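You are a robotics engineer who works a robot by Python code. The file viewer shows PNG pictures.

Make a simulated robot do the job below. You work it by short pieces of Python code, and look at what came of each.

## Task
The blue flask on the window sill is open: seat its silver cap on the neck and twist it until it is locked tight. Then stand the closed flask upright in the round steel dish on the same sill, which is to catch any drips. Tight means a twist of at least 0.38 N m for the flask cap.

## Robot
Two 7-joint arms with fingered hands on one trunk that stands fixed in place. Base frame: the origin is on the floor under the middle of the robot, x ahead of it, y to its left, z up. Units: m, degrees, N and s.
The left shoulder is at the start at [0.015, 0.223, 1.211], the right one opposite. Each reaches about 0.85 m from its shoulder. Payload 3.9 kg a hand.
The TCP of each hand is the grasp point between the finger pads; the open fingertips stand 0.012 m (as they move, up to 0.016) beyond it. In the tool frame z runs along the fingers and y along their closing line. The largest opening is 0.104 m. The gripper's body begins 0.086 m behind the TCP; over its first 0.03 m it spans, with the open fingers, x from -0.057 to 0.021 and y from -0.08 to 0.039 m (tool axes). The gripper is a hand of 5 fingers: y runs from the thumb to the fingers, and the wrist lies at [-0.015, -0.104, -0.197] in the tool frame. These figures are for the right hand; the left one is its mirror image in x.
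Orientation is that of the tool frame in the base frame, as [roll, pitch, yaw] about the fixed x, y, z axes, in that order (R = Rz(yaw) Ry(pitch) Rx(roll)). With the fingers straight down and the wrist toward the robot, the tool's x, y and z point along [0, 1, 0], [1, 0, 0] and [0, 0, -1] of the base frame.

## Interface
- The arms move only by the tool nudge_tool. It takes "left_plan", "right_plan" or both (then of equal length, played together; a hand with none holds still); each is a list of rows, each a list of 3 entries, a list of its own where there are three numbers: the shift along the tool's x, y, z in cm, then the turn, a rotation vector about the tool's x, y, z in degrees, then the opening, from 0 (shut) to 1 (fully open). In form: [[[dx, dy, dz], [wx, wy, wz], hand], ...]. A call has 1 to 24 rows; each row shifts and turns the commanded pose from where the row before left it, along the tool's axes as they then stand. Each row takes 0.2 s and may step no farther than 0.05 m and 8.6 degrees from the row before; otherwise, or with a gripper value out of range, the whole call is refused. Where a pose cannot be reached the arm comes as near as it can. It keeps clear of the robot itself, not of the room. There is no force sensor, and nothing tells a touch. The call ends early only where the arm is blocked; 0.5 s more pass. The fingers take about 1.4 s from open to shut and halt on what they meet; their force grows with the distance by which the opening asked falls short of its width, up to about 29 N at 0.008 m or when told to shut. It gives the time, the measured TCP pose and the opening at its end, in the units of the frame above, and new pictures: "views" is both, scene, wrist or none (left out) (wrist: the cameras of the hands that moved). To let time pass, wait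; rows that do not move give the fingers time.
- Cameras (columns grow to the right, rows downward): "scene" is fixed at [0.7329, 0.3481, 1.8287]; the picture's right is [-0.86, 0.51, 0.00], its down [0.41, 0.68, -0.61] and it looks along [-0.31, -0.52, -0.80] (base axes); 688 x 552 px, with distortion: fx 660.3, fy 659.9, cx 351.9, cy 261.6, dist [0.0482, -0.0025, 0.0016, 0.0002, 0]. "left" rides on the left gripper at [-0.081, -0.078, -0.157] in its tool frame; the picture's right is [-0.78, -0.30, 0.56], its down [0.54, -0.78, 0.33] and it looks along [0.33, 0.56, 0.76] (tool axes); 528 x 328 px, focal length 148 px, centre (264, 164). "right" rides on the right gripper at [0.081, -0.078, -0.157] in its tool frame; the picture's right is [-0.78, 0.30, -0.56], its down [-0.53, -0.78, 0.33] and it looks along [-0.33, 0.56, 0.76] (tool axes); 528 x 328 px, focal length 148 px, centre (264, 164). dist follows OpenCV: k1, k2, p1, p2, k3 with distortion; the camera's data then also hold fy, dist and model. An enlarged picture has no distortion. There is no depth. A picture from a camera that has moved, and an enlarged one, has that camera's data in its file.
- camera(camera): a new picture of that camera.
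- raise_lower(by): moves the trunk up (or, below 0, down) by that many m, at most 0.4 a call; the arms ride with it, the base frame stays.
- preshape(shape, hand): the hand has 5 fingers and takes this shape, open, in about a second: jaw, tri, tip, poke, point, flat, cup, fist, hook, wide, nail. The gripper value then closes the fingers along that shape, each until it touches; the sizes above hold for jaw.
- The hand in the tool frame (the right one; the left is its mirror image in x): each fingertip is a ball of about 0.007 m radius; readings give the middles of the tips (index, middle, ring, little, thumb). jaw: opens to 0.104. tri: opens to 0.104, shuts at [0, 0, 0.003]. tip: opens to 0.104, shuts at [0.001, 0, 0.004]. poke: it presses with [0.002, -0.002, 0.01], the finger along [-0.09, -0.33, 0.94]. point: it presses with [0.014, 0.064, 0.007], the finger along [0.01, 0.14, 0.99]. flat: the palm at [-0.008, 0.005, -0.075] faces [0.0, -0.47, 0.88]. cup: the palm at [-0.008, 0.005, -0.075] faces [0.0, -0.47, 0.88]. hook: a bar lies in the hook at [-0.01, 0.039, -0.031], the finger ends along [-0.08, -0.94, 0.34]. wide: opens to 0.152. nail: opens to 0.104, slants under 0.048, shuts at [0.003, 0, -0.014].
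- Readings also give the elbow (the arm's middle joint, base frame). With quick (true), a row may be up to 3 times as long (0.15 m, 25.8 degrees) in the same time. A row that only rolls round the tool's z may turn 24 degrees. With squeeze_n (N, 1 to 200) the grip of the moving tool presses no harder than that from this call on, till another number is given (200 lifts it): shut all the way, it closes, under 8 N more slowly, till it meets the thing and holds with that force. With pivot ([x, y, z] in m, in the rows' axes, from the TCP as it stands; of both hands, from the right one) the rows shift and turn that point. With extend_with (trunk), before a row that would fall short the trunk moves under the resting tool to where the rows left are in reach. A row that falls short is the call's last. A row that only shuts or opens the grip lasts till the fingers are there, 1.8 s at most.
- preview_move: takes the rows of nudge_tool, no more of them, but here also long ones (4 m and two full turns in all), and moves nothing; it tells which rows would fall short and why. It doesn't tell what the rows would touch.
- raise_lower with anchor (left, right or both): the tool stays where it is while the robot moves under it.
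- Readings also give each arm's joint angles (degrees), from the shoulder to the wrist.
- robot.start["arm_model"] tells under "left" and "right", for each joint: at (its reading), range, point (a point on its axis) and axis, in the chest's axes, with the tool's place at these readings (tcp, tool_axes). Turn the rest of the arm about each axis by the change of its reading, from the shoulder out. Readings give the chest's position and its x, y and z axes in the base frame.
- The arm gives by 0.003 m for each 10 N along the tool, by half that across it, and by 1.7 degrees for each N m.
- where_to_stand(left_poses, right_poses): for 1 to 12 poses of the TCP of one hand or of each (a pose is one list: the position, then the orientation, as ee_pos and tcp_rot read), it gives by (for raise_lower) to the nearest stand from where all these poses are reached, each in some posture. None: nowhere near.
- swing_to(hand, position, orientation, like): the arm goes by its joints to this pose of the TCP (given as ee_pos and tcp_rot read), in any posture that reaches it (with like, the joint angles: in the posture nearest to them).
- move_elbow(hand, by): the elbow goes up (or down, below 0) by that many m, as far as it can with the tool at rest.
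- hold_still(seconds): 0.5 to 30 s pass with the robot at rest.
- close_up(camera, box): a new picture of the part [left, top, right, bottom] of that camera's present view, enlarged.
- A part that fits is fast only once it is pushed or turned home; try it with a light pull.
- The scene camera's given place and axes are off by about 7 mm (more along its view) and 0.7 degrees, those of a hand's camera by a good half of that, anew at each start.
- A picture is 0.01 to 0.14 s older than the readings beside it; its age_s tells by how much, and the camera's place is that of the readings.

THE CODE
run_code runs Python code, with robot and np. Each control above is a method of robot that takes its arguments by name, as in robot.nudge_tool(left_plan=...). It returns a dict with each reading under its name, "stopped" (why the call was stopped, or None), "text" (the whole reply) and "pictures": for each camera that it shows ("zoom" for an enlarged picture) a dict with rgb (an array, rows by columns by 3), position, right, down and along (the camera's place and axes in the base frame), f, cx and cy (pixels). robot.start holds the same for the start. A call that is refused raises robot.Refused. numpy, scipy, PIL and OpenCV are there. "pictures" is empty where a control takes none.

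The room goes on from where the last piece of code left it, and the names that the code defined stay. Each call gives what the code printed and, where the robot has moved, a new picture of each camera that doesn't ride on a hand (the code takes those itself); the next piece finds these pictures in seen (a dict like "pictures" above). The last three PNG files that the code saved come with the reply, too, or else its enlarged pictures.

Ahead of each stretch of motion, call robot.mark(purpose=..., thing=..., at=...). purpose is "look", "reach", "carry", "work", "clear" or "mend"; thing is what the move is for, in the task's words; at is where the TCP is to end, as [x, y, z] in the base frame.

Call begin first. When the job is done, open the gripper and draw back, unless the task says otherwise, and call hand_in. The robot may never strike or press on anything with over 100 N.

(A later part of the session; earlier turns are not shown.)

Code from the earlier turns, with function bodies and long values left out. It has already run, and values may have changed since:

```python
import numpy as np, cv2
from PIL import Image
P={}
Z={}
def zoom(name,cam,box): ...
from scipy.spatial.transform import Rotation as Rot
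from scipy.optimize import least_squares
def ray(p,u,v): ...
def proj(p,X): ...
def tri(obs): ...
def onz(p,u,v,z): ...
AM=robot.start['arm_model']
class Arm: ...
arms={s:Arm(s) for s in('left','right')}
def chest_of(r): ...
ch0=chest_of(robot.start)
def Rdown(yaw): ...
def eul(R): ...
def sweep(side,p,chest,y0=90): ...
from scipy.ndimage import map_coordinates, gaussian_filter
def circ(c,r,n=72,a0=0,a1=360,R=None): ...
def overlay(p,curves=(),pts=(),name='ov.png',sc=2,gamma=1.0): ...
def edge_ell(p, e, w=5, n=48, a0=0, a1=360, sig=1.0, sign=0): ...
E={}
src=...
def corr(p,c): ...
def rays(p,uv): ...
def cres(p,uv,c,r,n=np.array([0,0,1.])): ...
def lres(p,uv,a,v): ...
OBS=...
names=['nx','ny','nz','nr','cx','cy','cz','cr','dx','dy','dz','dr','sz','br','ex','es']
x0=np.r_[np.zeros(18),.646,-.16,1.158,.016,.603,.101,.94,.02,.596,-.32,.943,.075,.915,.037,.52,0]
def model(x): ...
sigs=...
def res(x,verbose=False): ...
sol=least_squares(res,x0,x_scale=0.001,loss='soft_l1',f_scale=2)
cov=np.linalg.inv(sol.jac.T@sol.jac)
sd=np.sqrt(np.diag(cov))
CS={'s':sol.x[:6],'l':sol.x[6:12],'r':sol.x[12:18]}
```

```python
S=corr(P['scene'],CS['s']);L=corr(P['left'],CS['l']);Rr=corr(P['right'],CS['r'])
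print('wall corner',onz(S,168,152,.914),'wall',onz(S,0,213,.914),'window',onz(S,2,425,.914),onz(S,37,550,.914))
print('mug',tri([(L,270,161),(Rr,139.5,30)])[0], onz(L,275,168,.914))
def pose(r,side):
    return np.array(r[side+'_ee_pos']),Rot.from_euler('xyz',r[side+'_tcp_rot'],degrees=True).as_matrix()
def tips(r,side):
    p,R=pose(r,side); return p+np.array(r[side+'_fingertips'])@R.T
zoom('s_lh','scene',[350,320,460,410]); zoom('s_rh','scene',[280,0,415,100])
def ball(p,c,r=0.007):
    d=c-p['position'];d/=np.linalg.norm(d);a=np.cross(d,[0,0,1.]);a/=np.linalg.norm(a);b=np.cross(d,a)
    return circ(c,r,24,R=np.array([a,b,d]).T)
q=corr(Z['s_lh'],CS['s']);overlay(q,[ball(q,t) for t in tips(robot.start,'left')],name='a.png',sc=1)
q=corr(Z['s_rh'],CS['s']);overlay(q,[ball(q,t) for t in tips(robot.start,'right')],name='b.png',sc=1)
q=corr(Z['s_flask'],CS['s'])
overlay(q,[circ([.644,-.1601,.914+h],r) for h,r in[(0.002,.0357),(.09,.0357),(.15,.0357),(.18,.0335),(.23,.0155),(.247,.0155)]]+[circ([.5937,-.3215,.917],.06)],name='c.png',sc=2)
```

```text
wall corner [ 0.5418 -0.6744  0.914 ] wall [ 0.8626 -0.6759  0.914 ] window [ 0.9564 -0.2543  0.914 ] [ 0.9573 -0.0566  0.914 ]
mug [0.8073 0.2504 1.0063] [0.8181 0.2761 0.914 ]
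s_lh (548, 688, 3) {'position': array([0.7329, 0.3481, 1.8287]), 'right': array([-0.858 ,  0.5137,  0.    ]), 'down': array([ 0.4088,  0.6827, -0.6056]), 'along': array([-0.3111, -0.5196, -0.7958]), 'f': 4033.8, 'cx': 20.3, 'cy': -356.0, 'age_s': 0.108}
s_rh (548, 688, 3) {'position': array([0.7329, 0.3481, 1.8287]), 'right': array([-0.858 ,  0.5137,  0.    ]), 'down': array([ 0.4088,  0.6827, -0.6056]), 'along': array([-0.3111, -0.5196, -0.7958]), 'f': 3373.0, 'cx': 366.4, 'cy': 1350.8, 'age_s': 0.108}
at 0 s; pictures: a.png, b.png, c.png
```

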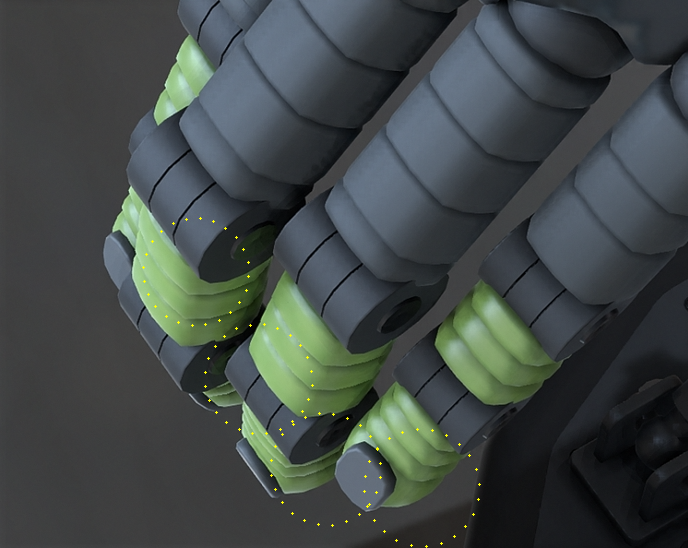

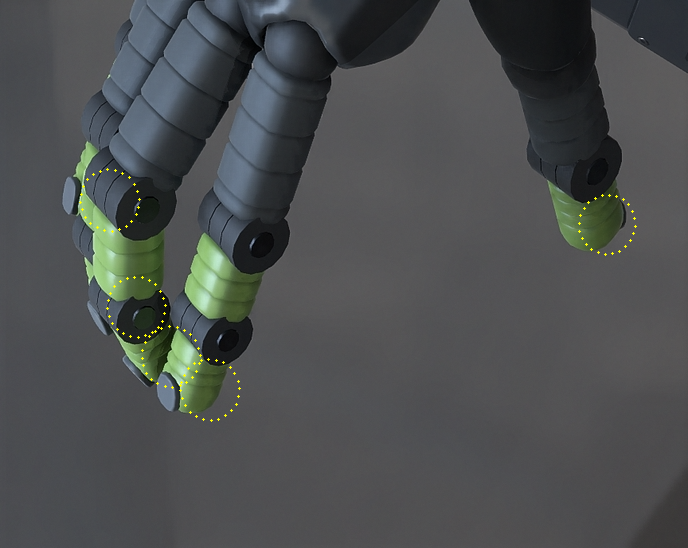

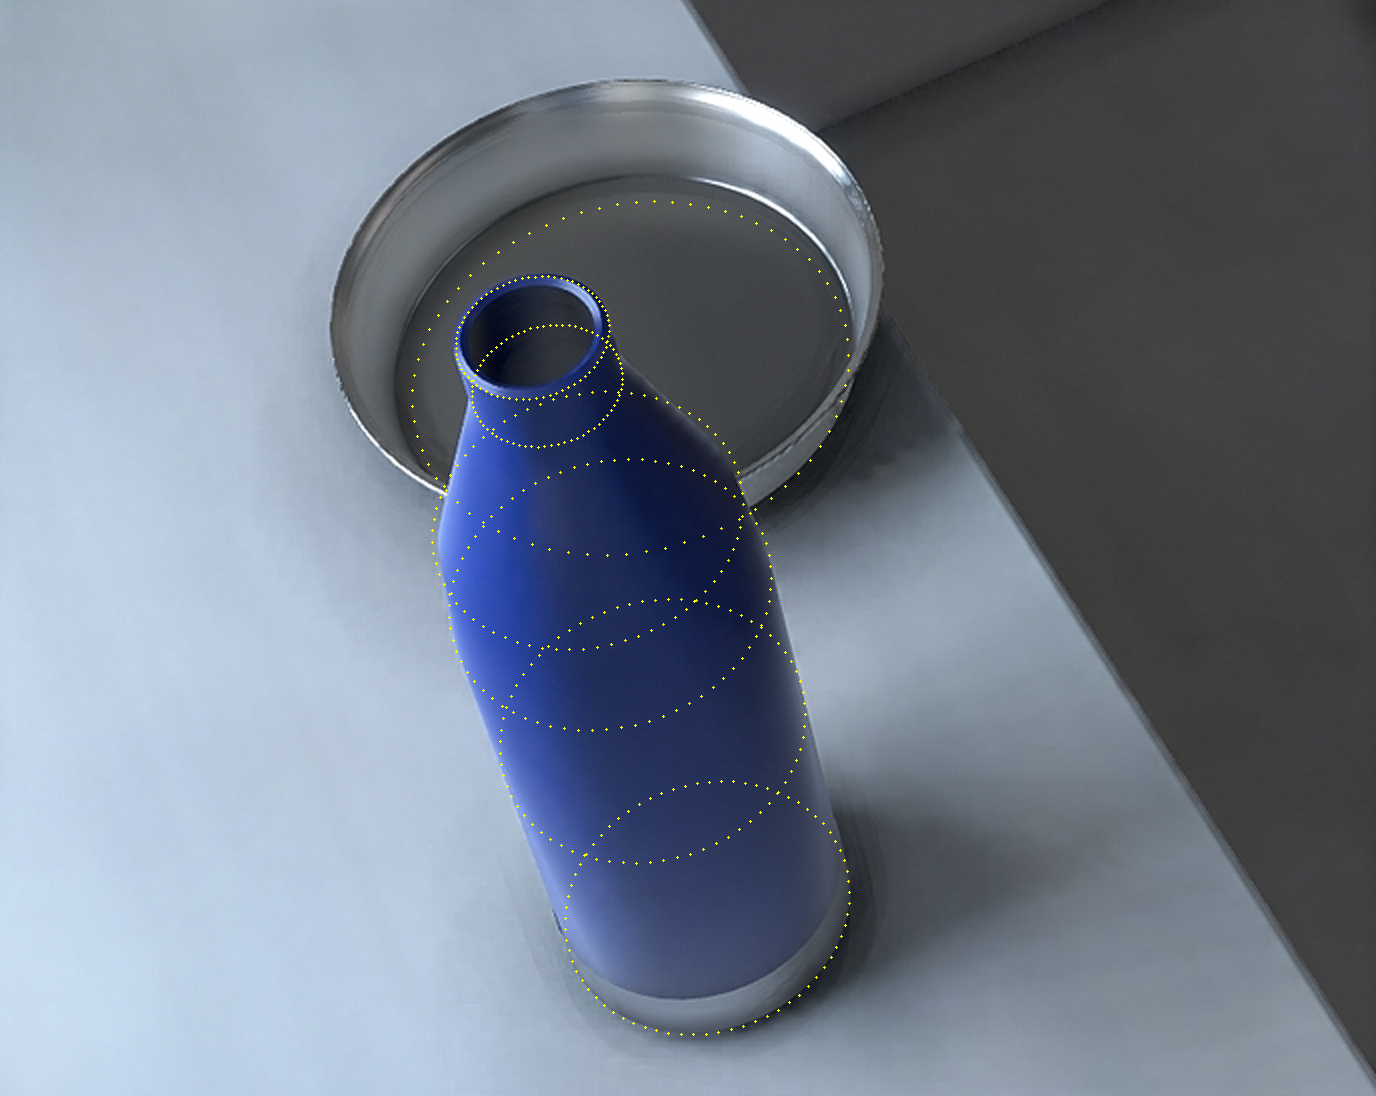

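```python
TP=[('s',Z['s_rh'],(193,388),tips(robot.start,'right')[0]),('s',Z['s_rh'],(590,223),tips(robot.start,'right')[4]),
    ('s',Z['s_lh'],(399,466),tips(robot.start,'left')[3])]
def res2(x):
    out=[res(x)]
    for c,p,uv,X in TP:
        q=corr(p,x[:6]); dist=np.linalg.norm(X-q['position'])
        out.append((proj(q,X)[0]-uv)/q['f']*dist/0.0015)
    return np.concatenate(out)
sol2=least_squares(res2,sol.x,x_scale=0.001,loss='soft_l1',f_scale=2)
sd=np.sqrt(np.diag(np.linalg.inv(sol2.jac.T@sol2.jac)))
print({n:(round(a,4),round(b,4)) for n,a,b in zip(names,sol2.x[18:],sd[18:])}); print(res2(sol2.x)[-6:])
CS={'s':sol2.x[:6],'l':sol2.x[6:12],'r':sol2.x[12:18]}
for k in CS: print(k,CS[k][:3],np.degrees(CS[k][3:]))
def Rside(h):
    h=np.radians(h); z=np.array([np.cos(h),np.sin(h),0]); x=np.array([0,0,1.]); return np.array([x,np.cross(z,x),z]).T
def slerp(Ra,Rb,s): return Ra@Rot.from_rotvec(s*Rot.from_matrix(Ra.T@Rb).as_rotvec()).as_matrix()
def follow(side,poses,q,chest):
    out=[]
    for p,R in poses:
        q,e=arms[side].ik(np.array(p),R,q,chest,margin=0); out.append((q,e))
    return out
p0,R0=pose(robot.start,'right')
for h in(25,40,55,70):
    pg=np.array([.646,-.16,1.04])
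    ps=[(p0+(pg-p0)*s,slerp(R0,Rside(h),s)) for s in np.linspace(0,1,20)]
    o=follow('right',ps,arms['right'].q0,ch0); q=o[-1][0]
    o2=follow('right',[(pg+(np.array([.58,.03,1.04])-pg)*s,Rside(h+20*s)) for s in np.linspace(0,1,10)],q,ch0)
    print(h,np.round(q),max(e for _,e in o),arms['right'].fk(q,ch0,True)[2][3],'mid',np.round(o2[-1][0]),max(e for _,e in o2))
print(sweep('left',[.603,.098,.933],ch0))
for p in([.58,.03,1.155],[.585,.06,1.155],[.585,.1,1.155],[.585,.06,1.19]): print(p,sweep('left',p,ch0))
```

```text
{'nx': (np.float64(0.6425), np.float64(0.0013)), 'ny': (np.float64(-0.1587), np.float64(0.002)), 'nz': (np.float64(1.1598), np.float64(0.0027)), 'nr': (np.float64(0.0154), np.float64(0.0001)), 'cx': (np.float64(0.6004), np.float64(0.0014)), 'cy': (np.float64(0.101), np.float64(0.0015)), 'cz': (np.float64(0.9393), np.float64(0.0042)), 'cr': (np.float64(0.0191), np.float64(0.0002)), 'dx': (np.float64(0.5917), np.float64(0.0014)), 'dy': (np.float64(-0.3206), np.float64(0.003)), 'dz': (np.float64(0.9531), np.float64(0.0043)), 'dr': (np.float64(0.0741), np.float64(0.0005)), 'sz': (np.float64(0.9113), np.float64(0.0045)), 'br': (np.float64(0.0358), np.float64(0.0005)), 'ex': (np.float64(0.5211), np.float64(0.0013)), 'es': (np.float64(-0.0001), np.float64(0.0027))}
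[ 0.5738 -0.0951  0.4229 -0.106   0.0322  0.5251]
s [ 0.0058  0.0015 -0.0044] [ 0.1767  0.1319 -0.004 ]
l [0.0026 0.0022 0.0022] [0.1411 0.0639 0.2013]
r [ 0.0001 -0.0017 -0.0048] [-0.2186  0.4646 -0.3457]
25 [ 107.   12. -143.   95. -160.   83.   48.] 0.059146070641775406 [ 0.3298 -0.277   1.2855] mid [ 111.   -8. -143.  100. -160.   83.   55.] 0.0566815770983026
40 [  23.  -18.   15.   96. -159.   30. -130.] 9.875463655522862e-05 [ 0.1515 -0.1287  0.9278] mid [  15.  -23.   -4.   99. -156.   32. -132.] 3.1925959083563385e-05
55 [  29.   27.  -24.   90. -160.   16.  -75.] 7.674369169065924e-05 [ 0.1697 -0.3631  0.9578] mid [  34.   20.  -41.   93. -156.   16.  -78.] 7.67436916906975e-05
70 [  63.   48.  -80.   80. -107.  -14.  -89.] 8.751196838035725e-05 [ 0.2247 -0.4517  1.1044] mid [  69.   33.  -90.   83. -113.  -14.  -84.] 2.226844109655391e-05
[(-10, array([ 81.,   7., -73.,  21., 109., -85., -90.])), (185, array([  82.,  -18.,  -78.,    7.,   42., -102.,  119.]))]
[0.58, 0.03, 1.155] [(-15, array([ 101.,   -3.,  -62.,   14.,  104., -102.,  -80.])), (170, array([ 111.,  -17., -115.,   25.,   92., -112.,  111.]))]
[0.585, 0.06, 1.155] [(-15, array([ 102.,   -3.,  -63.,    7.,  104., -105.,  -85.])), (175, array([ 112.,  -15., -121.,   25.,   97., -112.,  113.]))]
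[0.585, 0.1, 1.155] [(-15, array([ 100.,    5.,  -63.,   18.,  105., -106.,  -82.])), (185, array([ 114.,  -15., -141.,   24.,  117., -111.,  116.]))]
[0.585, 0.06, 1.19] [(-10, array([ 106.,   -3.,  -61.,    7.,  102., -104.,  -79.])), (170, array([ 116.,  -15., -119.,   25.,   96., -112.,  107.]))]
at 0 s; pictures: none, as the robot has not moved
```

```python
CMD={s:pose(robot.start,s) for s in('left','right')}
def rows_from(start,poses,grips):
    p,R=start; rows=[]
    if np.isscalar(grips): grips=[grips]*len(poses)
    for (p2,R2),g in zip(poses,grips):
        d=R.T@(np.array(p2)-p)*100; w=Rot.from_matrix(R.T@R2).as_rotvec(degrees=True)
        rows.append([[float(round(a,4)) for a in d],[float(round(a,4)) for a in w],float(g)]); p,R=np.array(p2),R2
    return rows
def ease(n,a=0.25):
    t=(np.arange(n)+.5)/n; v=np.minimum(1,np.minimum(t/a,(1-t)/a)); v=0.15+0.85*v; s=np.cumsum(v); return s/s[-1]
def bez(pts,ss):
    pts=np.array(pts,float); T=np.linspace(0,1,400); from math import comb
    n=len(pts)-1; C=sum(comb(n,k)*((1-T)**(n-k)*T**k)[:,None]*pts[k] for k in range(n+1))
    l=np.r_[0,np.cumsum(np.linalg.norm(np.diff(C,axis=0),axis=1))]; l/=max(l[-1],1e-12)
    return np.stack([np.interp(ss,l,C[:,k]) for k in range(3)],1)
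def chk(rows): return (round(max(np.linalg.norm(r[0]) for r in rows),2),round(max(np.linalg.norm(r[1]) for r in rows),2),len(rows))
LAST={}
def show(r):
    LAST['r']=r
    print('stopped',r['stopped'],'t',r.get('clock'))
    for s in('left','right'):
        if s+'_ee_pos' in r:
            p,R=pose(r,s)
            print(s,r[s+'_ee_pos'],r[s+'_tcp_rot'],'w',r[s+'_width'],'err mm',np.round(1000*(p-CMD[s][0]),1),'deg',np.round(Rot.from_matrix(R@CMD[s][1].T).as_rotvec(degrees=True),2),'q',r[s+'_joint angles'])
def go(left=None,right=None,lg=None,rg=None,preview=False,**kw):
    a={}
    if left is not None: a['left_plan']=rows_from(CMD['left'],left,lg)
    if right is not None: a['right_plan']=rows_from(CMD['right'],right,rg)
    print({k:chk(v) for k,v in a.items()})
    if preview:
        r=robot.preview_move(**a); print(r['text']); return r
    r=robot.nudge_tool(**a,**kw)
    if left is not None: CMD['left']=(np.array(left[-1][0]),left[-1][1])
    if right is not None: CMD['right']=(np.array(right[-1][0]),right[-1][1])
    show(r); return r
FL=np.array([.6425,-.1587]); CAP=np.array([.6004,.101]); SZ=.9113
H=55; hz=Rside(H)[:,2]
n=17; ss=ease(n,.2)
pre=np.r_[FL,SZ+.13]-0.085*hz+[0,0,.008]
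pr=bez([CMD['right'][0],[.40,-.29,1.2],pre-0.08*hz+[0,0,.02],pre],ss)
rp=[(pr[i],slerp(CMD['right'][1],Rside(H),ss[i])) for i in range(n)]
lpre=np.r_[CAP,SZ+.085]
pl=bez([CMD['left'][0],[.59,.11,1.2],lpre+[0,0,.08],lpre],ss)
lp=[(pl[i],slerp(CMD['left'][1],Rdown(130),ss[i])) for i in range(n)]
r=go(lp,rp,np.linspace(1,.68,n),1,preview=True)
print({k:v for k,v in r.items() if k!='text'})
```

```text
{'left_plan': (np.float64(2.67), np.float64(2.83), 17), 'right_plan': (np.float64(2.76), np.float64(6.72), 17)}
every row is in reach
left fingertips at the last pose, as now bent (base frame): [[0.647, 0.134, 0.994], [0.637, 0.148, 0.993], [0.627, 0.162, 0.997], [0.615, 0.171, 1.016], [0.554, 0.064, 0.995]]
right fingertips at the last pose, as now bent (base frame): [[0.642, -0.258, 1.057], [0.643, -0.258, 1.04], [0.641, -0.261, 1.023], [0.629, -0.276, 1.008], [0.546, -0.192, 1.051]]
{'stopped': None, 'every row is in reach': '', 'left fingertips at the last pose, as now bent (base frame)': [[0.647, 0.134, 0.994], [0.637, 0.148, 0.993], [0.627, 0.162, 0.997], [0.615, 0.171, 1.016], [0.554, 0.064, 0.995]], 'right fingertips at the last pose, as now bent (base frame)': [[0.642, -0.258, 1.057], [0.643, -0.258, 1.04], [0.641, -0.261, 1.023], [0.629, -0.276, 1.008], [0.546, -0.192, 1.051]], 'pictures': {}}
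at 0 s; pictures: scene
```

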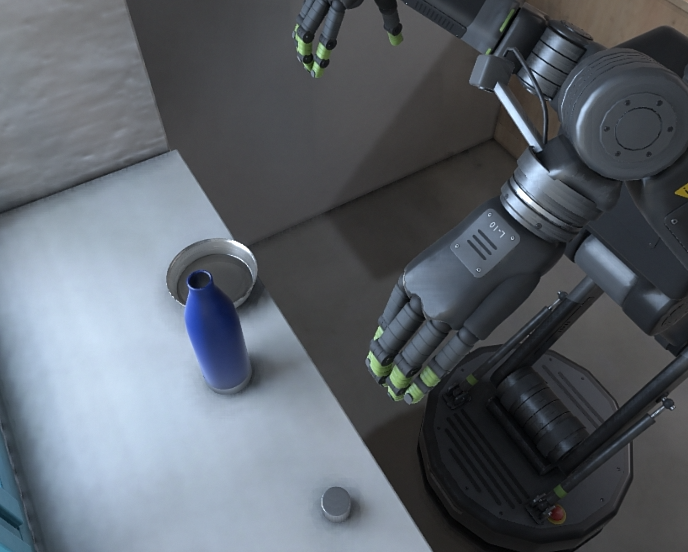

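```python
robot.mark(purpose='reach',thing='silver cap (left hand) and blue flask (right hand)',at=[float(x) for x in lpre])
r=robot.preshape(shape='tri',hand='left'); show(r); print(r['left_fingertips'])
r=go(lp,rp,np.linspace(1,.68,n),1,views='wrist')
print(r['text'])
R1=r; P1=r['pictures']
for k in('left','right'): overlay(P1[k],name=k+'1.png')
```

```text
stopped None t 0.9
left [0.5186, 0.1469, 1.358] [-179.9, -0.1, 90.0] w 0.1021 err mm [-0.2  0.2  0. ] deg [ 0.1 -0.  -0. ] q [119.2, 26.0, -67.3, 73.0, 76.5, -105.4, 43.6]
right [0.3588, -0.2499, 1.3335] [-179.9, -0.1, 89.9] w 0.1035 err mm [-0.1  0.2 -0.2] deg [0.  0.1 0. ] q [120.9, 53.1, -59.3, 108.1, -86.1, 115.2, -125.2]
[[-0.0084, 0.058, 0.0034], [0.0086, 0.0593, 0.0045], [0.0247, -0.0076, -0.05], [0.0359, -0.0103, -0.0547], [0.0001, -0.0586, 0.0029]]
{'left_plan': (np.float64(2.67), np.float64(2.83), 17), 'right_plan': (np.float64(2.76), np.float64(6.72), 17)}
stopped None t 5.7
left [0.5987, 0.1031, 0.9988] [179.9, 0.2, 129.8] w 0.0708 err mm [-1.7  2.1  2.5] deg [-0.09 -0.21 -0.2 ] q [88.1, 16.7, -87.7, 75.8, 50.1, -95.6, 96.8]
right [0.5933, -0.2267, 1.0512] [178.2, -89.9, 57.0] w 0.1038 err mm [-0.4  1.6  1.9] deg [-0.08  0.05  0.2 ] q [21.8, 44.1, -23.8, 102.1, -165.1, 14.0, -56.9]
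clock: 5.7
left_ee_pos: [0.5987, 0.1031, 0.9988]
left_tcp_rot: [179.9, 0.2, 129.8]
left_width: 0.0708
left_shape: tri
left_fingertips: [[-0.0092, 0.0429, 0.0042], [0.0091, 0.0422, 0.0033], [0.0244, -0.0073, -0.0551], [0.0364, -0.0078, -0.0625], [-0.0001, -0.0432, 0.0026]]
left_joint angles: [88.1, 16.7, -87.7, 75.8, 50.1, -95.6, 96.8]
left_elbow: [0.3336, 0.2995, 1.1931]
right_ee_pos: [0.5933, -0.2267, 1.0512]
right_tcp_rot: [178.2, -89.9, 57.0]
right_width: 0.1038
right_shape: jaw
right_fingertips: [[0.0063, 0.0581, 0.0032], [-0.0108, 0.0594, 0.0041], [-0.0276, 0.0584, -0.0001], [-0.0436, 0.057, -0.0192], [-0.0002, -0.0593, 0.0023]]
right_joint angles: [21.8, 44.1, -23.8, 102.1, -165.1, 14.0, -56.9]
right_elbow: [0.1171, -0.4461, 0.9911]
left joints allow a turn about the tool's z of: [140.0, -60.0]
right joints allow a turn about the tool's z of: [360.0, -150.0]
trunk travel left (down, up): [-0.325, 0.066]
chest position: [-0.0224, -0.001, 1.2096]
chest axes: [[0.9998, 0.0001, -0.0194], [0.0, 1.0, 0.001], [0.0194, -0.001, 0.9998]]
at 6 s; pictures: scene, left1.png, right1.png
```

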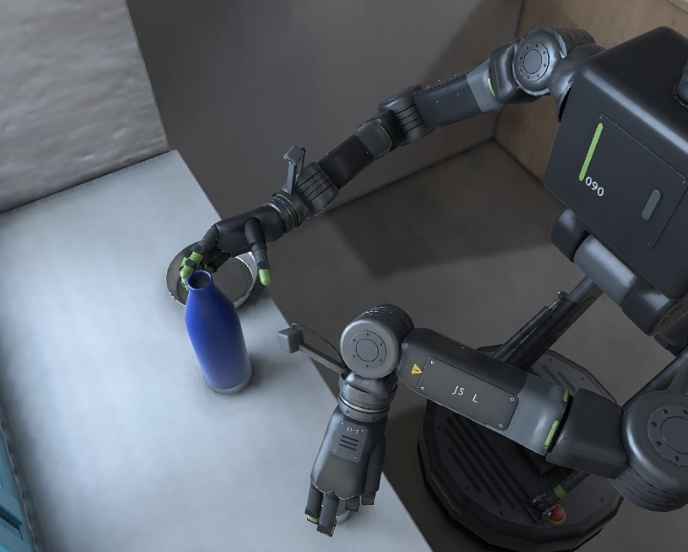

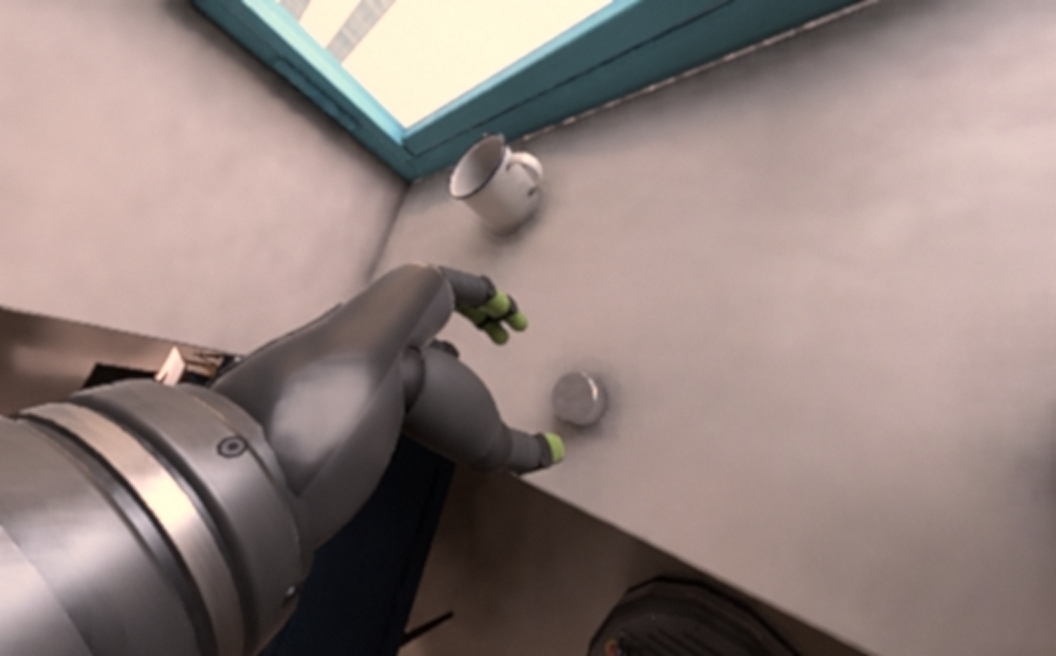

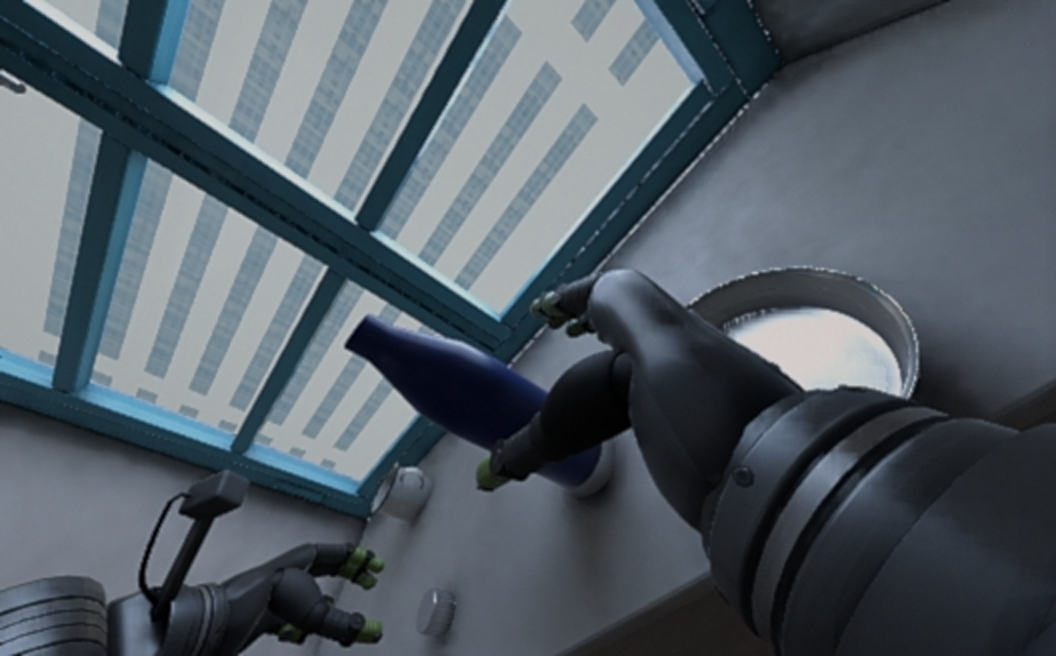

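```python
zoom('l1_cap','left',[245,160,335,235])
zoom('r1_cap','right',[165,272,255,328])
zoom('r1_flask','right',[160,145,320,255])
R1b=robot.camera(camera='scene'); print({k:v for k,v in R1b.items() if k not in('pictures','text')})
```

```text
l1_cap (328, 528, 3) {'position': array([ 0.5906, -0.0083,  1.1577]), 'right': array([ 0.2712, -0.7868, -0.5544]), 'down': array([-0.9381, -0.0872, -0.3351]), 'along': array([ 0.2154,  0.611 , -0.7618]), 'f': 646.2, 'cx': 150.3, 'cy': 17.5, 'age_s': 0.103}
r1_cap (328, 528, 3) {'position': array([ 0.4392, -0.3108,  1.1323]), 'right': array([-0.0779, -0.6263, -0.7757]), 'down': array([-0.4496,  0.7165, -0.5334]), 'along': array([ 0.8899,  0.3073, -0.3374]), 'f': 865.4, 'cx': 580.3, 'cy': -632.6, 'age_s': 0.106}
r1_flask (328, 528, 3) {'position': array([ 0.4392, -0.3108,  1.1323]), 'right': array([-0.0779, -0.6263, -0.7757]), 'down': array([-0.4496,  0.7165, -0.5334]), 'along': array([ 0.8899,  0.3073, -0.3374]), 'f': 440.6, 'cx': 335.6, 'cy': 56.7, 'age_s': 0.106}
{'stopped': None, 'taken': ''}
at 6 s; pictures: l1_cap.png, r1_cap.png, r1_flask.png
```

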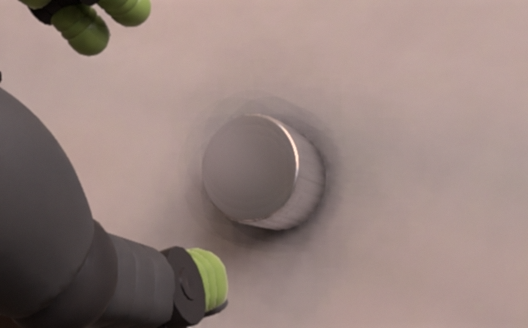

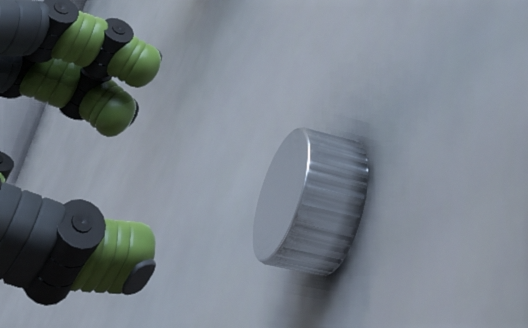

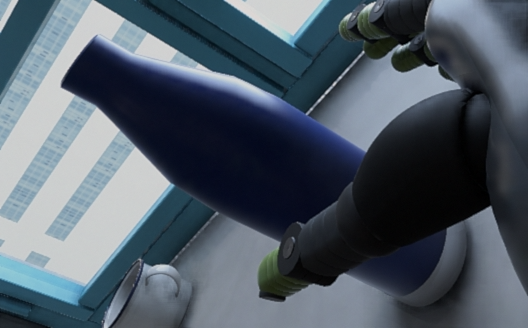

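```python
e1=edge_ell(Z['l1_cap'],[(202,170),(255,114),(299,165),(248,221),(216,132),(286,203),(286,128),(215,206)],3)
e2=edge_ell(Z['r1_cap'],[(300,128),(310,145),(297,210),(265,262),(253,235),(268,168)],2.5)
OBS+=[('l',Z['l1_cap'],e1,'cap'),('r',Z['r1_cap'],e2,'cap'),
 ('l',Z['l1_cap'],[(280,230),(302,223),(318,205),(326,180),(320,155)],'capb'),
 ('r',Z['r1_cap'],[(368,160),(367,185),(359,222),(346,255),(332,273)],'capb'),
 ('r',Z['r1_flask'],[(466,230),(465,260),(452,287),(432,303),(415,306)],'base')]
SIL=[('r',Z['r1_flask'],[(330,129),(360,149),(215,210),(250,228),(275,241),(372,284)],'br'),
     ('r',Z['r1_flask'],[(105,38),(120,46),(70,92),(85,100)],'nr'),
     ('s',Z['s_flask'],[(250,397),(270,448),(392,315),(410,388)],'br')]
def sres(p,uv,a,r,v=np.array([0,0,1.])): return np.abs(lres(p,uv,a,v))-r
def res3(x,verbose=False):
    out=[res2(x)]; cs={'s':x[:6],'l':x[6:12],'r':x[12:18]}; v,M=model(x)
    for c,p,uv,g in SIL:
        r=sres(corr(p,cs[c]),uv,[v['nx'],v['ny'],0],v[g]); out.append(r/.001)
        if verbose: print(c,g,np.round(r*1000,1))
    # top of neck seen from below: silhouette corners
    q=corr(Z['r1_flask'],cs['r']); r=cres(q,[(61,85),(70,65),(85,46),(97,35)],np.array(M['neck'][0]),M['neck'][1]); out.append(r/.001)
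    if verbose: print('top',r*1000)
    return np.concatenate(out)
sol3=least_squares(res3,sol2.x,x_scale=0.001,loss='soft_l1',f_scale=2)
res(sol3.x,True);res3(sol3.x,True)
sd=np.sqrt(np.diag(np.linalg.inv(sol3.jac.T@sol3.jac)))
for nn,a,b in zip(names,sol3.x[18:],sd[18:]): print(nn,round(a,4),round(b,4))
CS={'s':sol3.x[:6],'l':sol3.x[6:12],'r':sol3.x[12:18]}
for k in CS: print(k,CS[k][:3],np.degrees(CS[k][3:]))
v,M=model(sol3.x)
for nm,c in(('l1_cap','l'),('r1_cap','r')):
    q=corr(Z[nm],CS[c]); overlay(q,[ball(q,t) for t in tips(R1,'left')]+[circ(*M['cap']),circ(*M['capb'])],name=nm+'o.png')
q=corr(Z['r1_flask'],CS['r']); overlay(q,[ball(q,t) for t in tips(R1,'right')]+[circ(*M['neck']),circ(*M['base']),circ([v['nx'],v['ny'],v['sz']+.15],v['br']),circ([v['nx'],v['ny'],v['sz']+.125],v['br'])],name='c.png')
```

```text
s neck 0.36 0.2
l neck -0.36 0.53
r neck -0.05 0.49
s cap -0.08 0.34
l cap -0.03 0.21
r cap -0.11 0.19
s dish -0.03 0.17
r dish -0.07 0.33
l dish 0.11 0.29
s base 0.23 0.44
l base 0.18 0.58
r base -0.23 0.61
s capb 0.43 0.07
l capb 0.34 0.29
r capb -0.3 0.45
s edge 0.27 0.39
s edge -0.19 0.35
s edge -0.03 0.09
l edge 0.14 0.32
r edge -0.22 0.25
r edge 0.02 0.11
l cap 0.07 0.31
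r cap 0.08 0.34
l capb 0.08 0.3
r capb 0.07 0.27
r base -0.18 0.26
r br [-0.2 -1.1 -0.5  0.1  0.6 -1. ]
r nr [-0.2  0.1  0.2  0.3]
s br [ 2.   1.6 -0.6 -0.5]
top [-0.5269  0.6773  0.4232 -0.3622]
nx 0.641 0.0007
ny -0.1609 0.0004
nz 1.1552 0.0006
nr 0.0155 0.0001
cx 0.5992 0.0007
cy 0.1001 0.0007
cz 0.9327 0.0011
cr 0.0192 0.0001
dx 0.5894 0.0009
dy -0.3234 0.0008
dz 0.9469 0.0013
dr 0.0745 0.0002
sz 0.9051 0.0011
br 0.036 0.0003
ex 0.5192 0.0008
es 0.0023 0.002
s [ 0.0045  0.0014 -0.0037] [0.1202 0.2874 0.0634]
l [0.0059 0.0036 0.003 ] [0.1122 0.0703 0.3234]
r [-0.001   0.0004 -0.0035] [-0.5084  0.4351 -0.3145]
at 6 s; pictures: l1_capo.png, r1_capo.png, c.png
```

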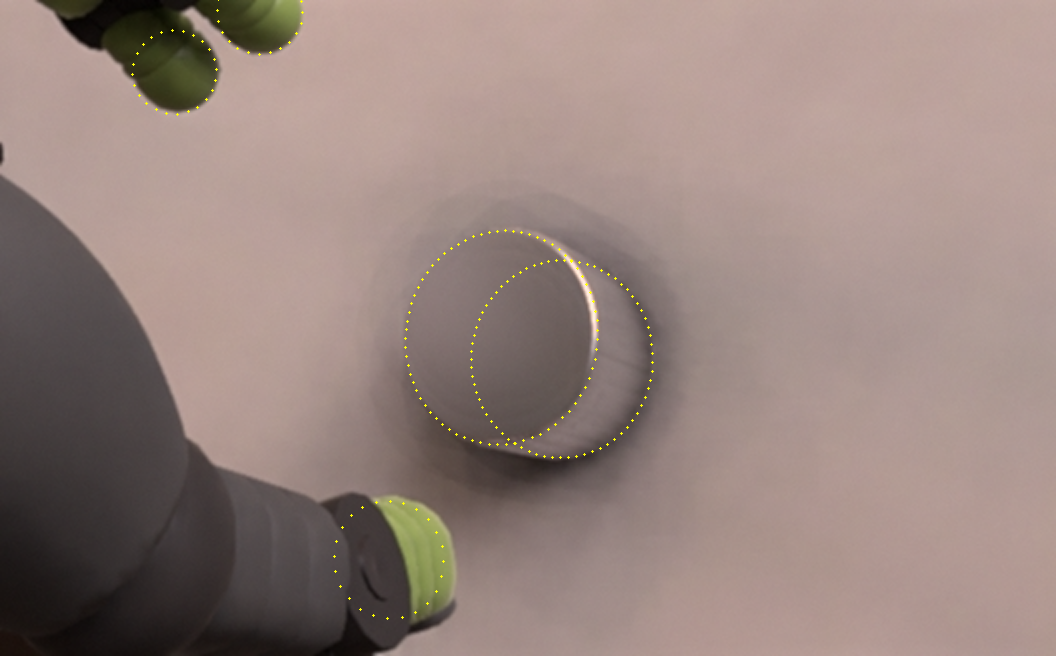

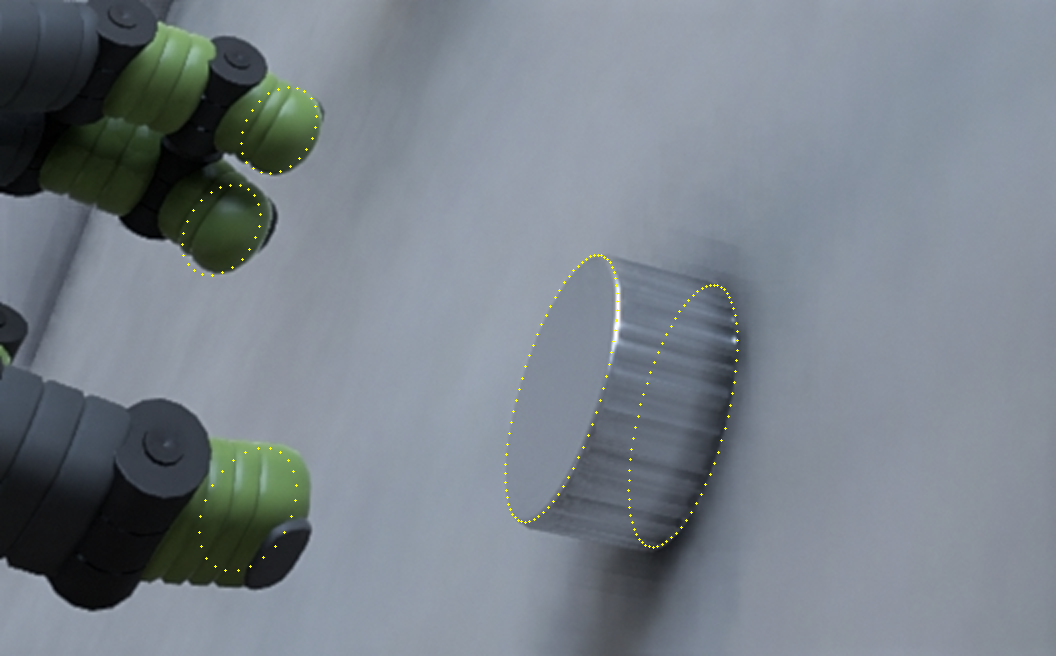

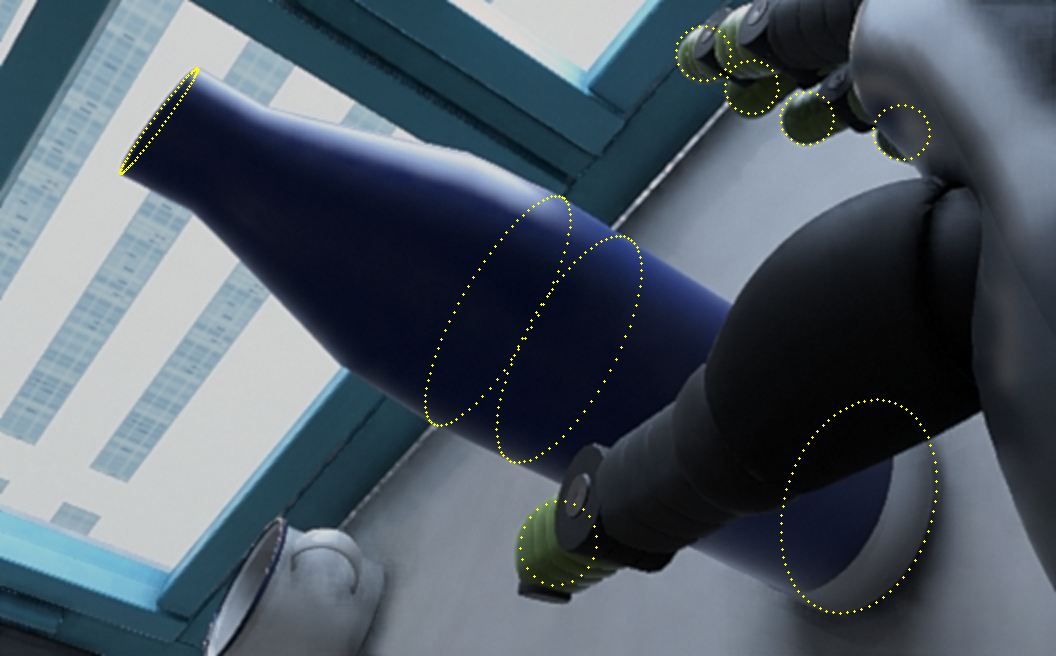

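```python
FL=np.array([.641,-.1609]); CAP=np.array([.5992,.1001]); SZ=.9051
for s in CMD: CMD[s]=pose(R1,s)
n=6; ss=ease(n,.3)
gR=np.r_[FL,SZ+.125]+0.004*hz; gL=np.r_[CAP,SZ+.0175]
pr=bez([CMD['right'][0],gR-0.04*hz,gR],ss); pl=bez([CMD['left'][0],gL+[0,0,.035],gL],ss)
rp=[(pr[i],slerp(CMD['right'][1],Rside(H),ss[i])) for i in range(n)]
lp=[(pl[i],slerp(CMD['left'][1],Rdown(130),ss[i])) for i in range(n)]
robot.mark(purpose='reach',thing='silver cap (left hand) and blue flask (right hand)',at=[float(x) for x in gL])
r=go(lp,rp,np.linspace(.68,.58,n),1,views='wrist'); R2=r
for k,c in(('left','l'),('right','r')):
    q=corr(r['pictures'][k],CS[c]); overlay(q,[circ(*M['cap'],n=24),circ(*M['neck'],n=24)],name=k+'2.png')
print(r['left_fingertips'],r['right_fingertips'])
```

```text
{'left_plan': (np.float64(1.7), np.float64(0.07), 6), 'right_plan': (np.float64(1.97), np.float64(0.05), 6)}
stopped None t 8.2
left [0.5988, 0.1001, 0.9223] [-179.9, 0.1, 130.3] w 0.0603 err mm [-0.4  0.  -0.3] deg [-0.14  0.01  0.3 ] q [80.8, 15.0, -90.4, 72.6, 44.8, -90.2, 100.2]
right [0.6435, -0.1578, 1.0311] [-151.3, -89.7, 26.1] w 0.1038 err mm [ 0.2 -0.2  1. ] deg [-0.13  0.27 -0.2 ] q [26.4, 23.6, -20.2, 91.1, -156.1, 17.4, -83.5]
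[[-0.0093, 0.0372, 0.0042], [0.0092, 0.0368, 0.0044], [0.0244, -0.0073, -0.0551], [0.0364, -0.0078, -0.0625], [0.0, -0.0379, 0.0029]] [[0.0063, 0.0581, 0.0032], [-0.0108, 0.0594, 0.0041], [-0.0276, 0.0584, -0.0001], [-0.0436, 0.057, -0.0192], [-0.0002, -0.0593, 0.0023]]
at 8 s; pictures: scene, left2.png, right2.png
```

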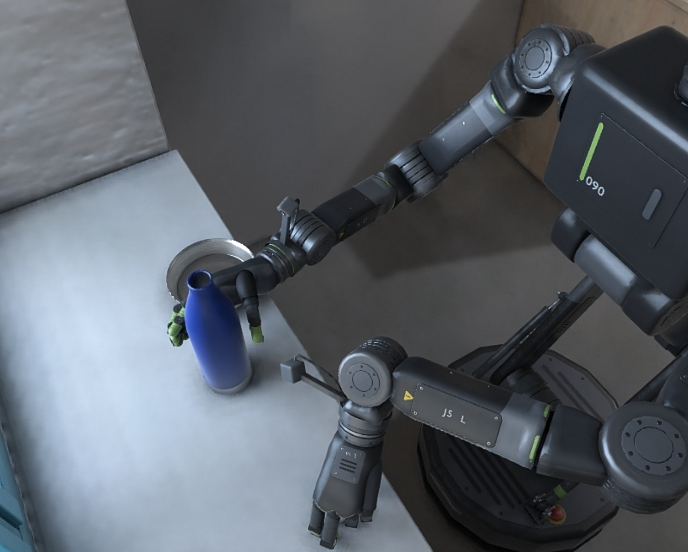

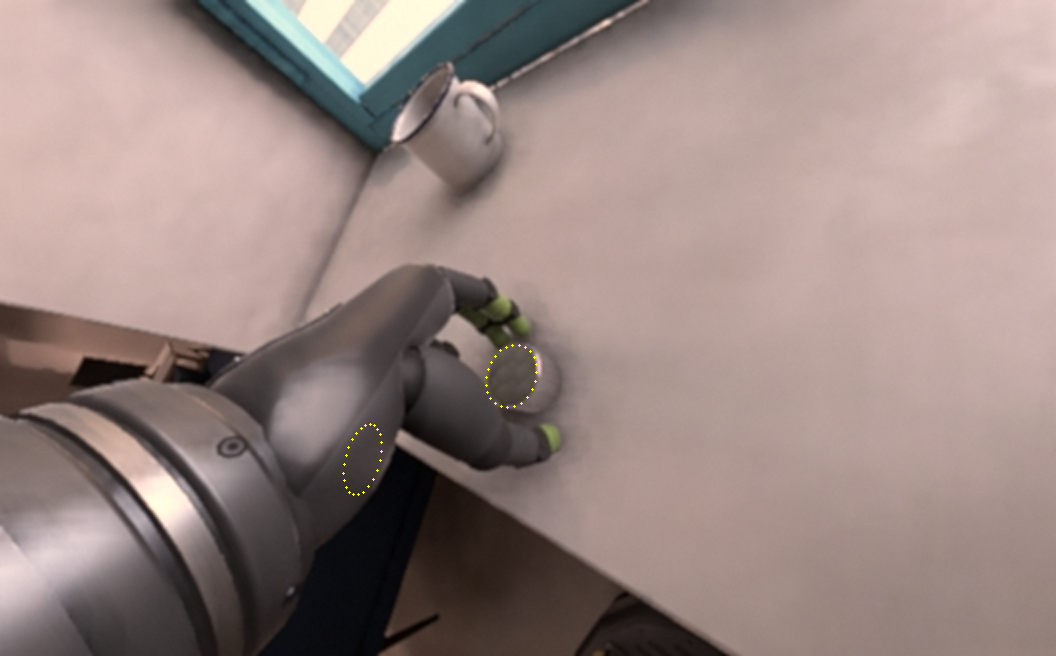

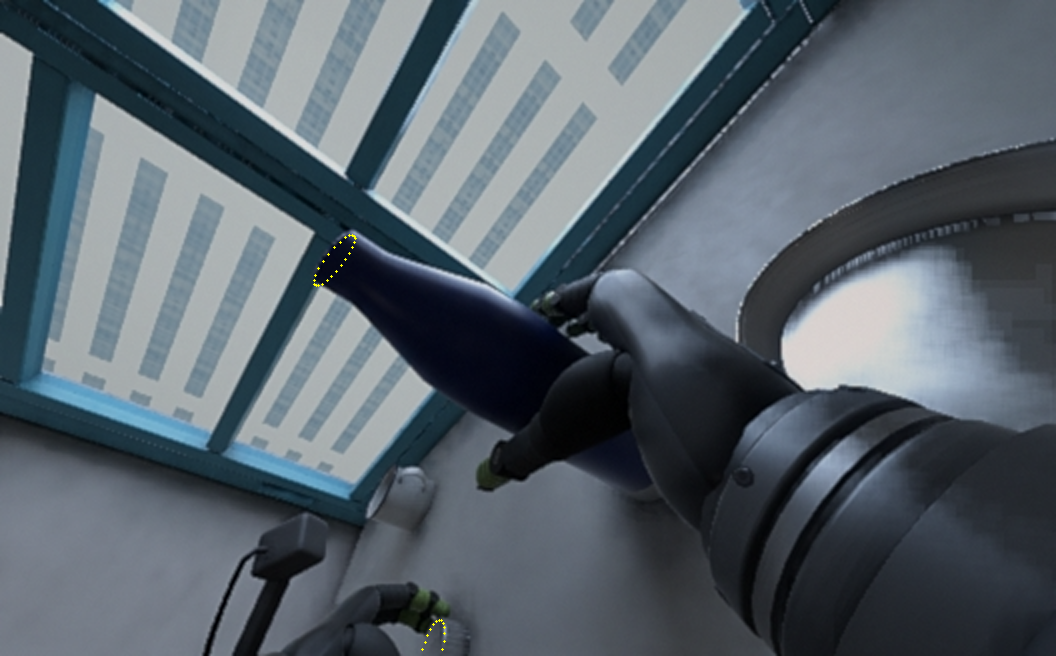

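```python
zoom('l2_cap','left',[220,155,308,215])
zoom('r2_flask','right',[145,105,305,225])
zoom('r2_neck','right',[135,105,223,160])
q=corr(Z['l2_cap'],CS['l']); overlay(q,[ball(q,t) for t in tips(R2,'left')]+[circ(*M['cap']),circ(*M['capb'])],name='a.png')
q=corr(Z['r2_neck'],CS['r']); overlay(q,[circ(*M['neck'])],name='b.png',gamma=.6)
q=corr(Z['r2_flask'],CS['r']); overlay(q,[circ(*M['neck']),circ([v['nx'],v['ny'],v['sz']+.15],v['br']),circ([v['nx'],v['ny'],v['sz']+.125],v['br'])],name='c.png',gamma=.6)
robot.mark(purpose='reach',thing='silver cap (left hand) and blue flask (right hand)',at=[float(x) for x in gL])
r=go([CMD['left']],[CMD['right']],0,0,views='wrist'); R3=r
print(r['left_fingertips'],r['right_fingertips'])
```

```text
l2_cap (328, 528, 3) {'position': array([ 0.592 , -0.0134,  1.0786]), 'right': array([ 0.2762, -0.7822, -0.5584]), 'down': array([-0.9383, -0.0938, -0.3329]), 'along': array([ 0.208 ,  0.6159, -0.7599]), 'f': 807.7, 'cx': 264.0, 'cy': 49.2, 'age_s': 0.098}
r2_flask (328, 528, 3) {'position': array([ 0.4887, -0.2422,  1.1123]), 'right': array([-0.0834, -0.6268, -0.7747]), 'down': array([-0.4442,  0.7193, -0.5342]), 'along': array([ 0.892 ,  0.2996, -0.3384]), 'f': 403.9, 'cx': 370.6, 'cy': 161.3, 'age_s': 0.101}
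r2_neck (328, 528, 3) {'position': array([ 0.4887, -0.2422,  1.1123]), 'right': array([-0.0834, -0.6268, -0.7747]), 'down': array([-0.4442,  0.7193, -0.5342]), 'along': array([ 0.892 ,  0.2996, -0.3384]), 'f': 881.1, 'cx': 770.9, 'cy': 351.9, 'age_s': 0.101}
{'left_plan': (np.float64(0.0), np.float64(0.0), 1), 'right_plan': (np.float64(0.0), np.float64(0.0), 1)}
stopped None t 10.4
left [0.5988, 0.1002, 0.9222] [-179.9, 0.1, 130.3] w 0.0275 err mm [-0.4  0.1 -0.4] deg [-0.14  0.01  0.3 ] q [80.8, 15.1, -90.4, 72.6, 44.8, -90.2, 100.2]
right [0.6437, -0.1578, 1.0312] [111.5, -89.7, 123.3] w 0.0577 err mm [ 0.4 -0.2  1.1] deg [-0.25 -0.17 -0.2 ] q [26.5, 23.8, -20.3, 91.0, -156.2, 17.0, -83.7]
[[-0.0103, 0.0195, 0.0044], [0.01, 0.0206, 0.0042], [0.0249, -0.0075, -0.062], [0.0363, -0.0079, -0.068], [0.0011, -0.024, 0.0026]] [[0.0051, 0.0403, 0.0039], [-0.0106, 0.0403, 0.0036], [-0.0279, 0.0412, 0.0004], [-0.0433, 0.0397, -0.0124], [0.0009, -0.0391, 0.0031]]
at 10 s; pictures: scene, a.png, b.png, c.png
```

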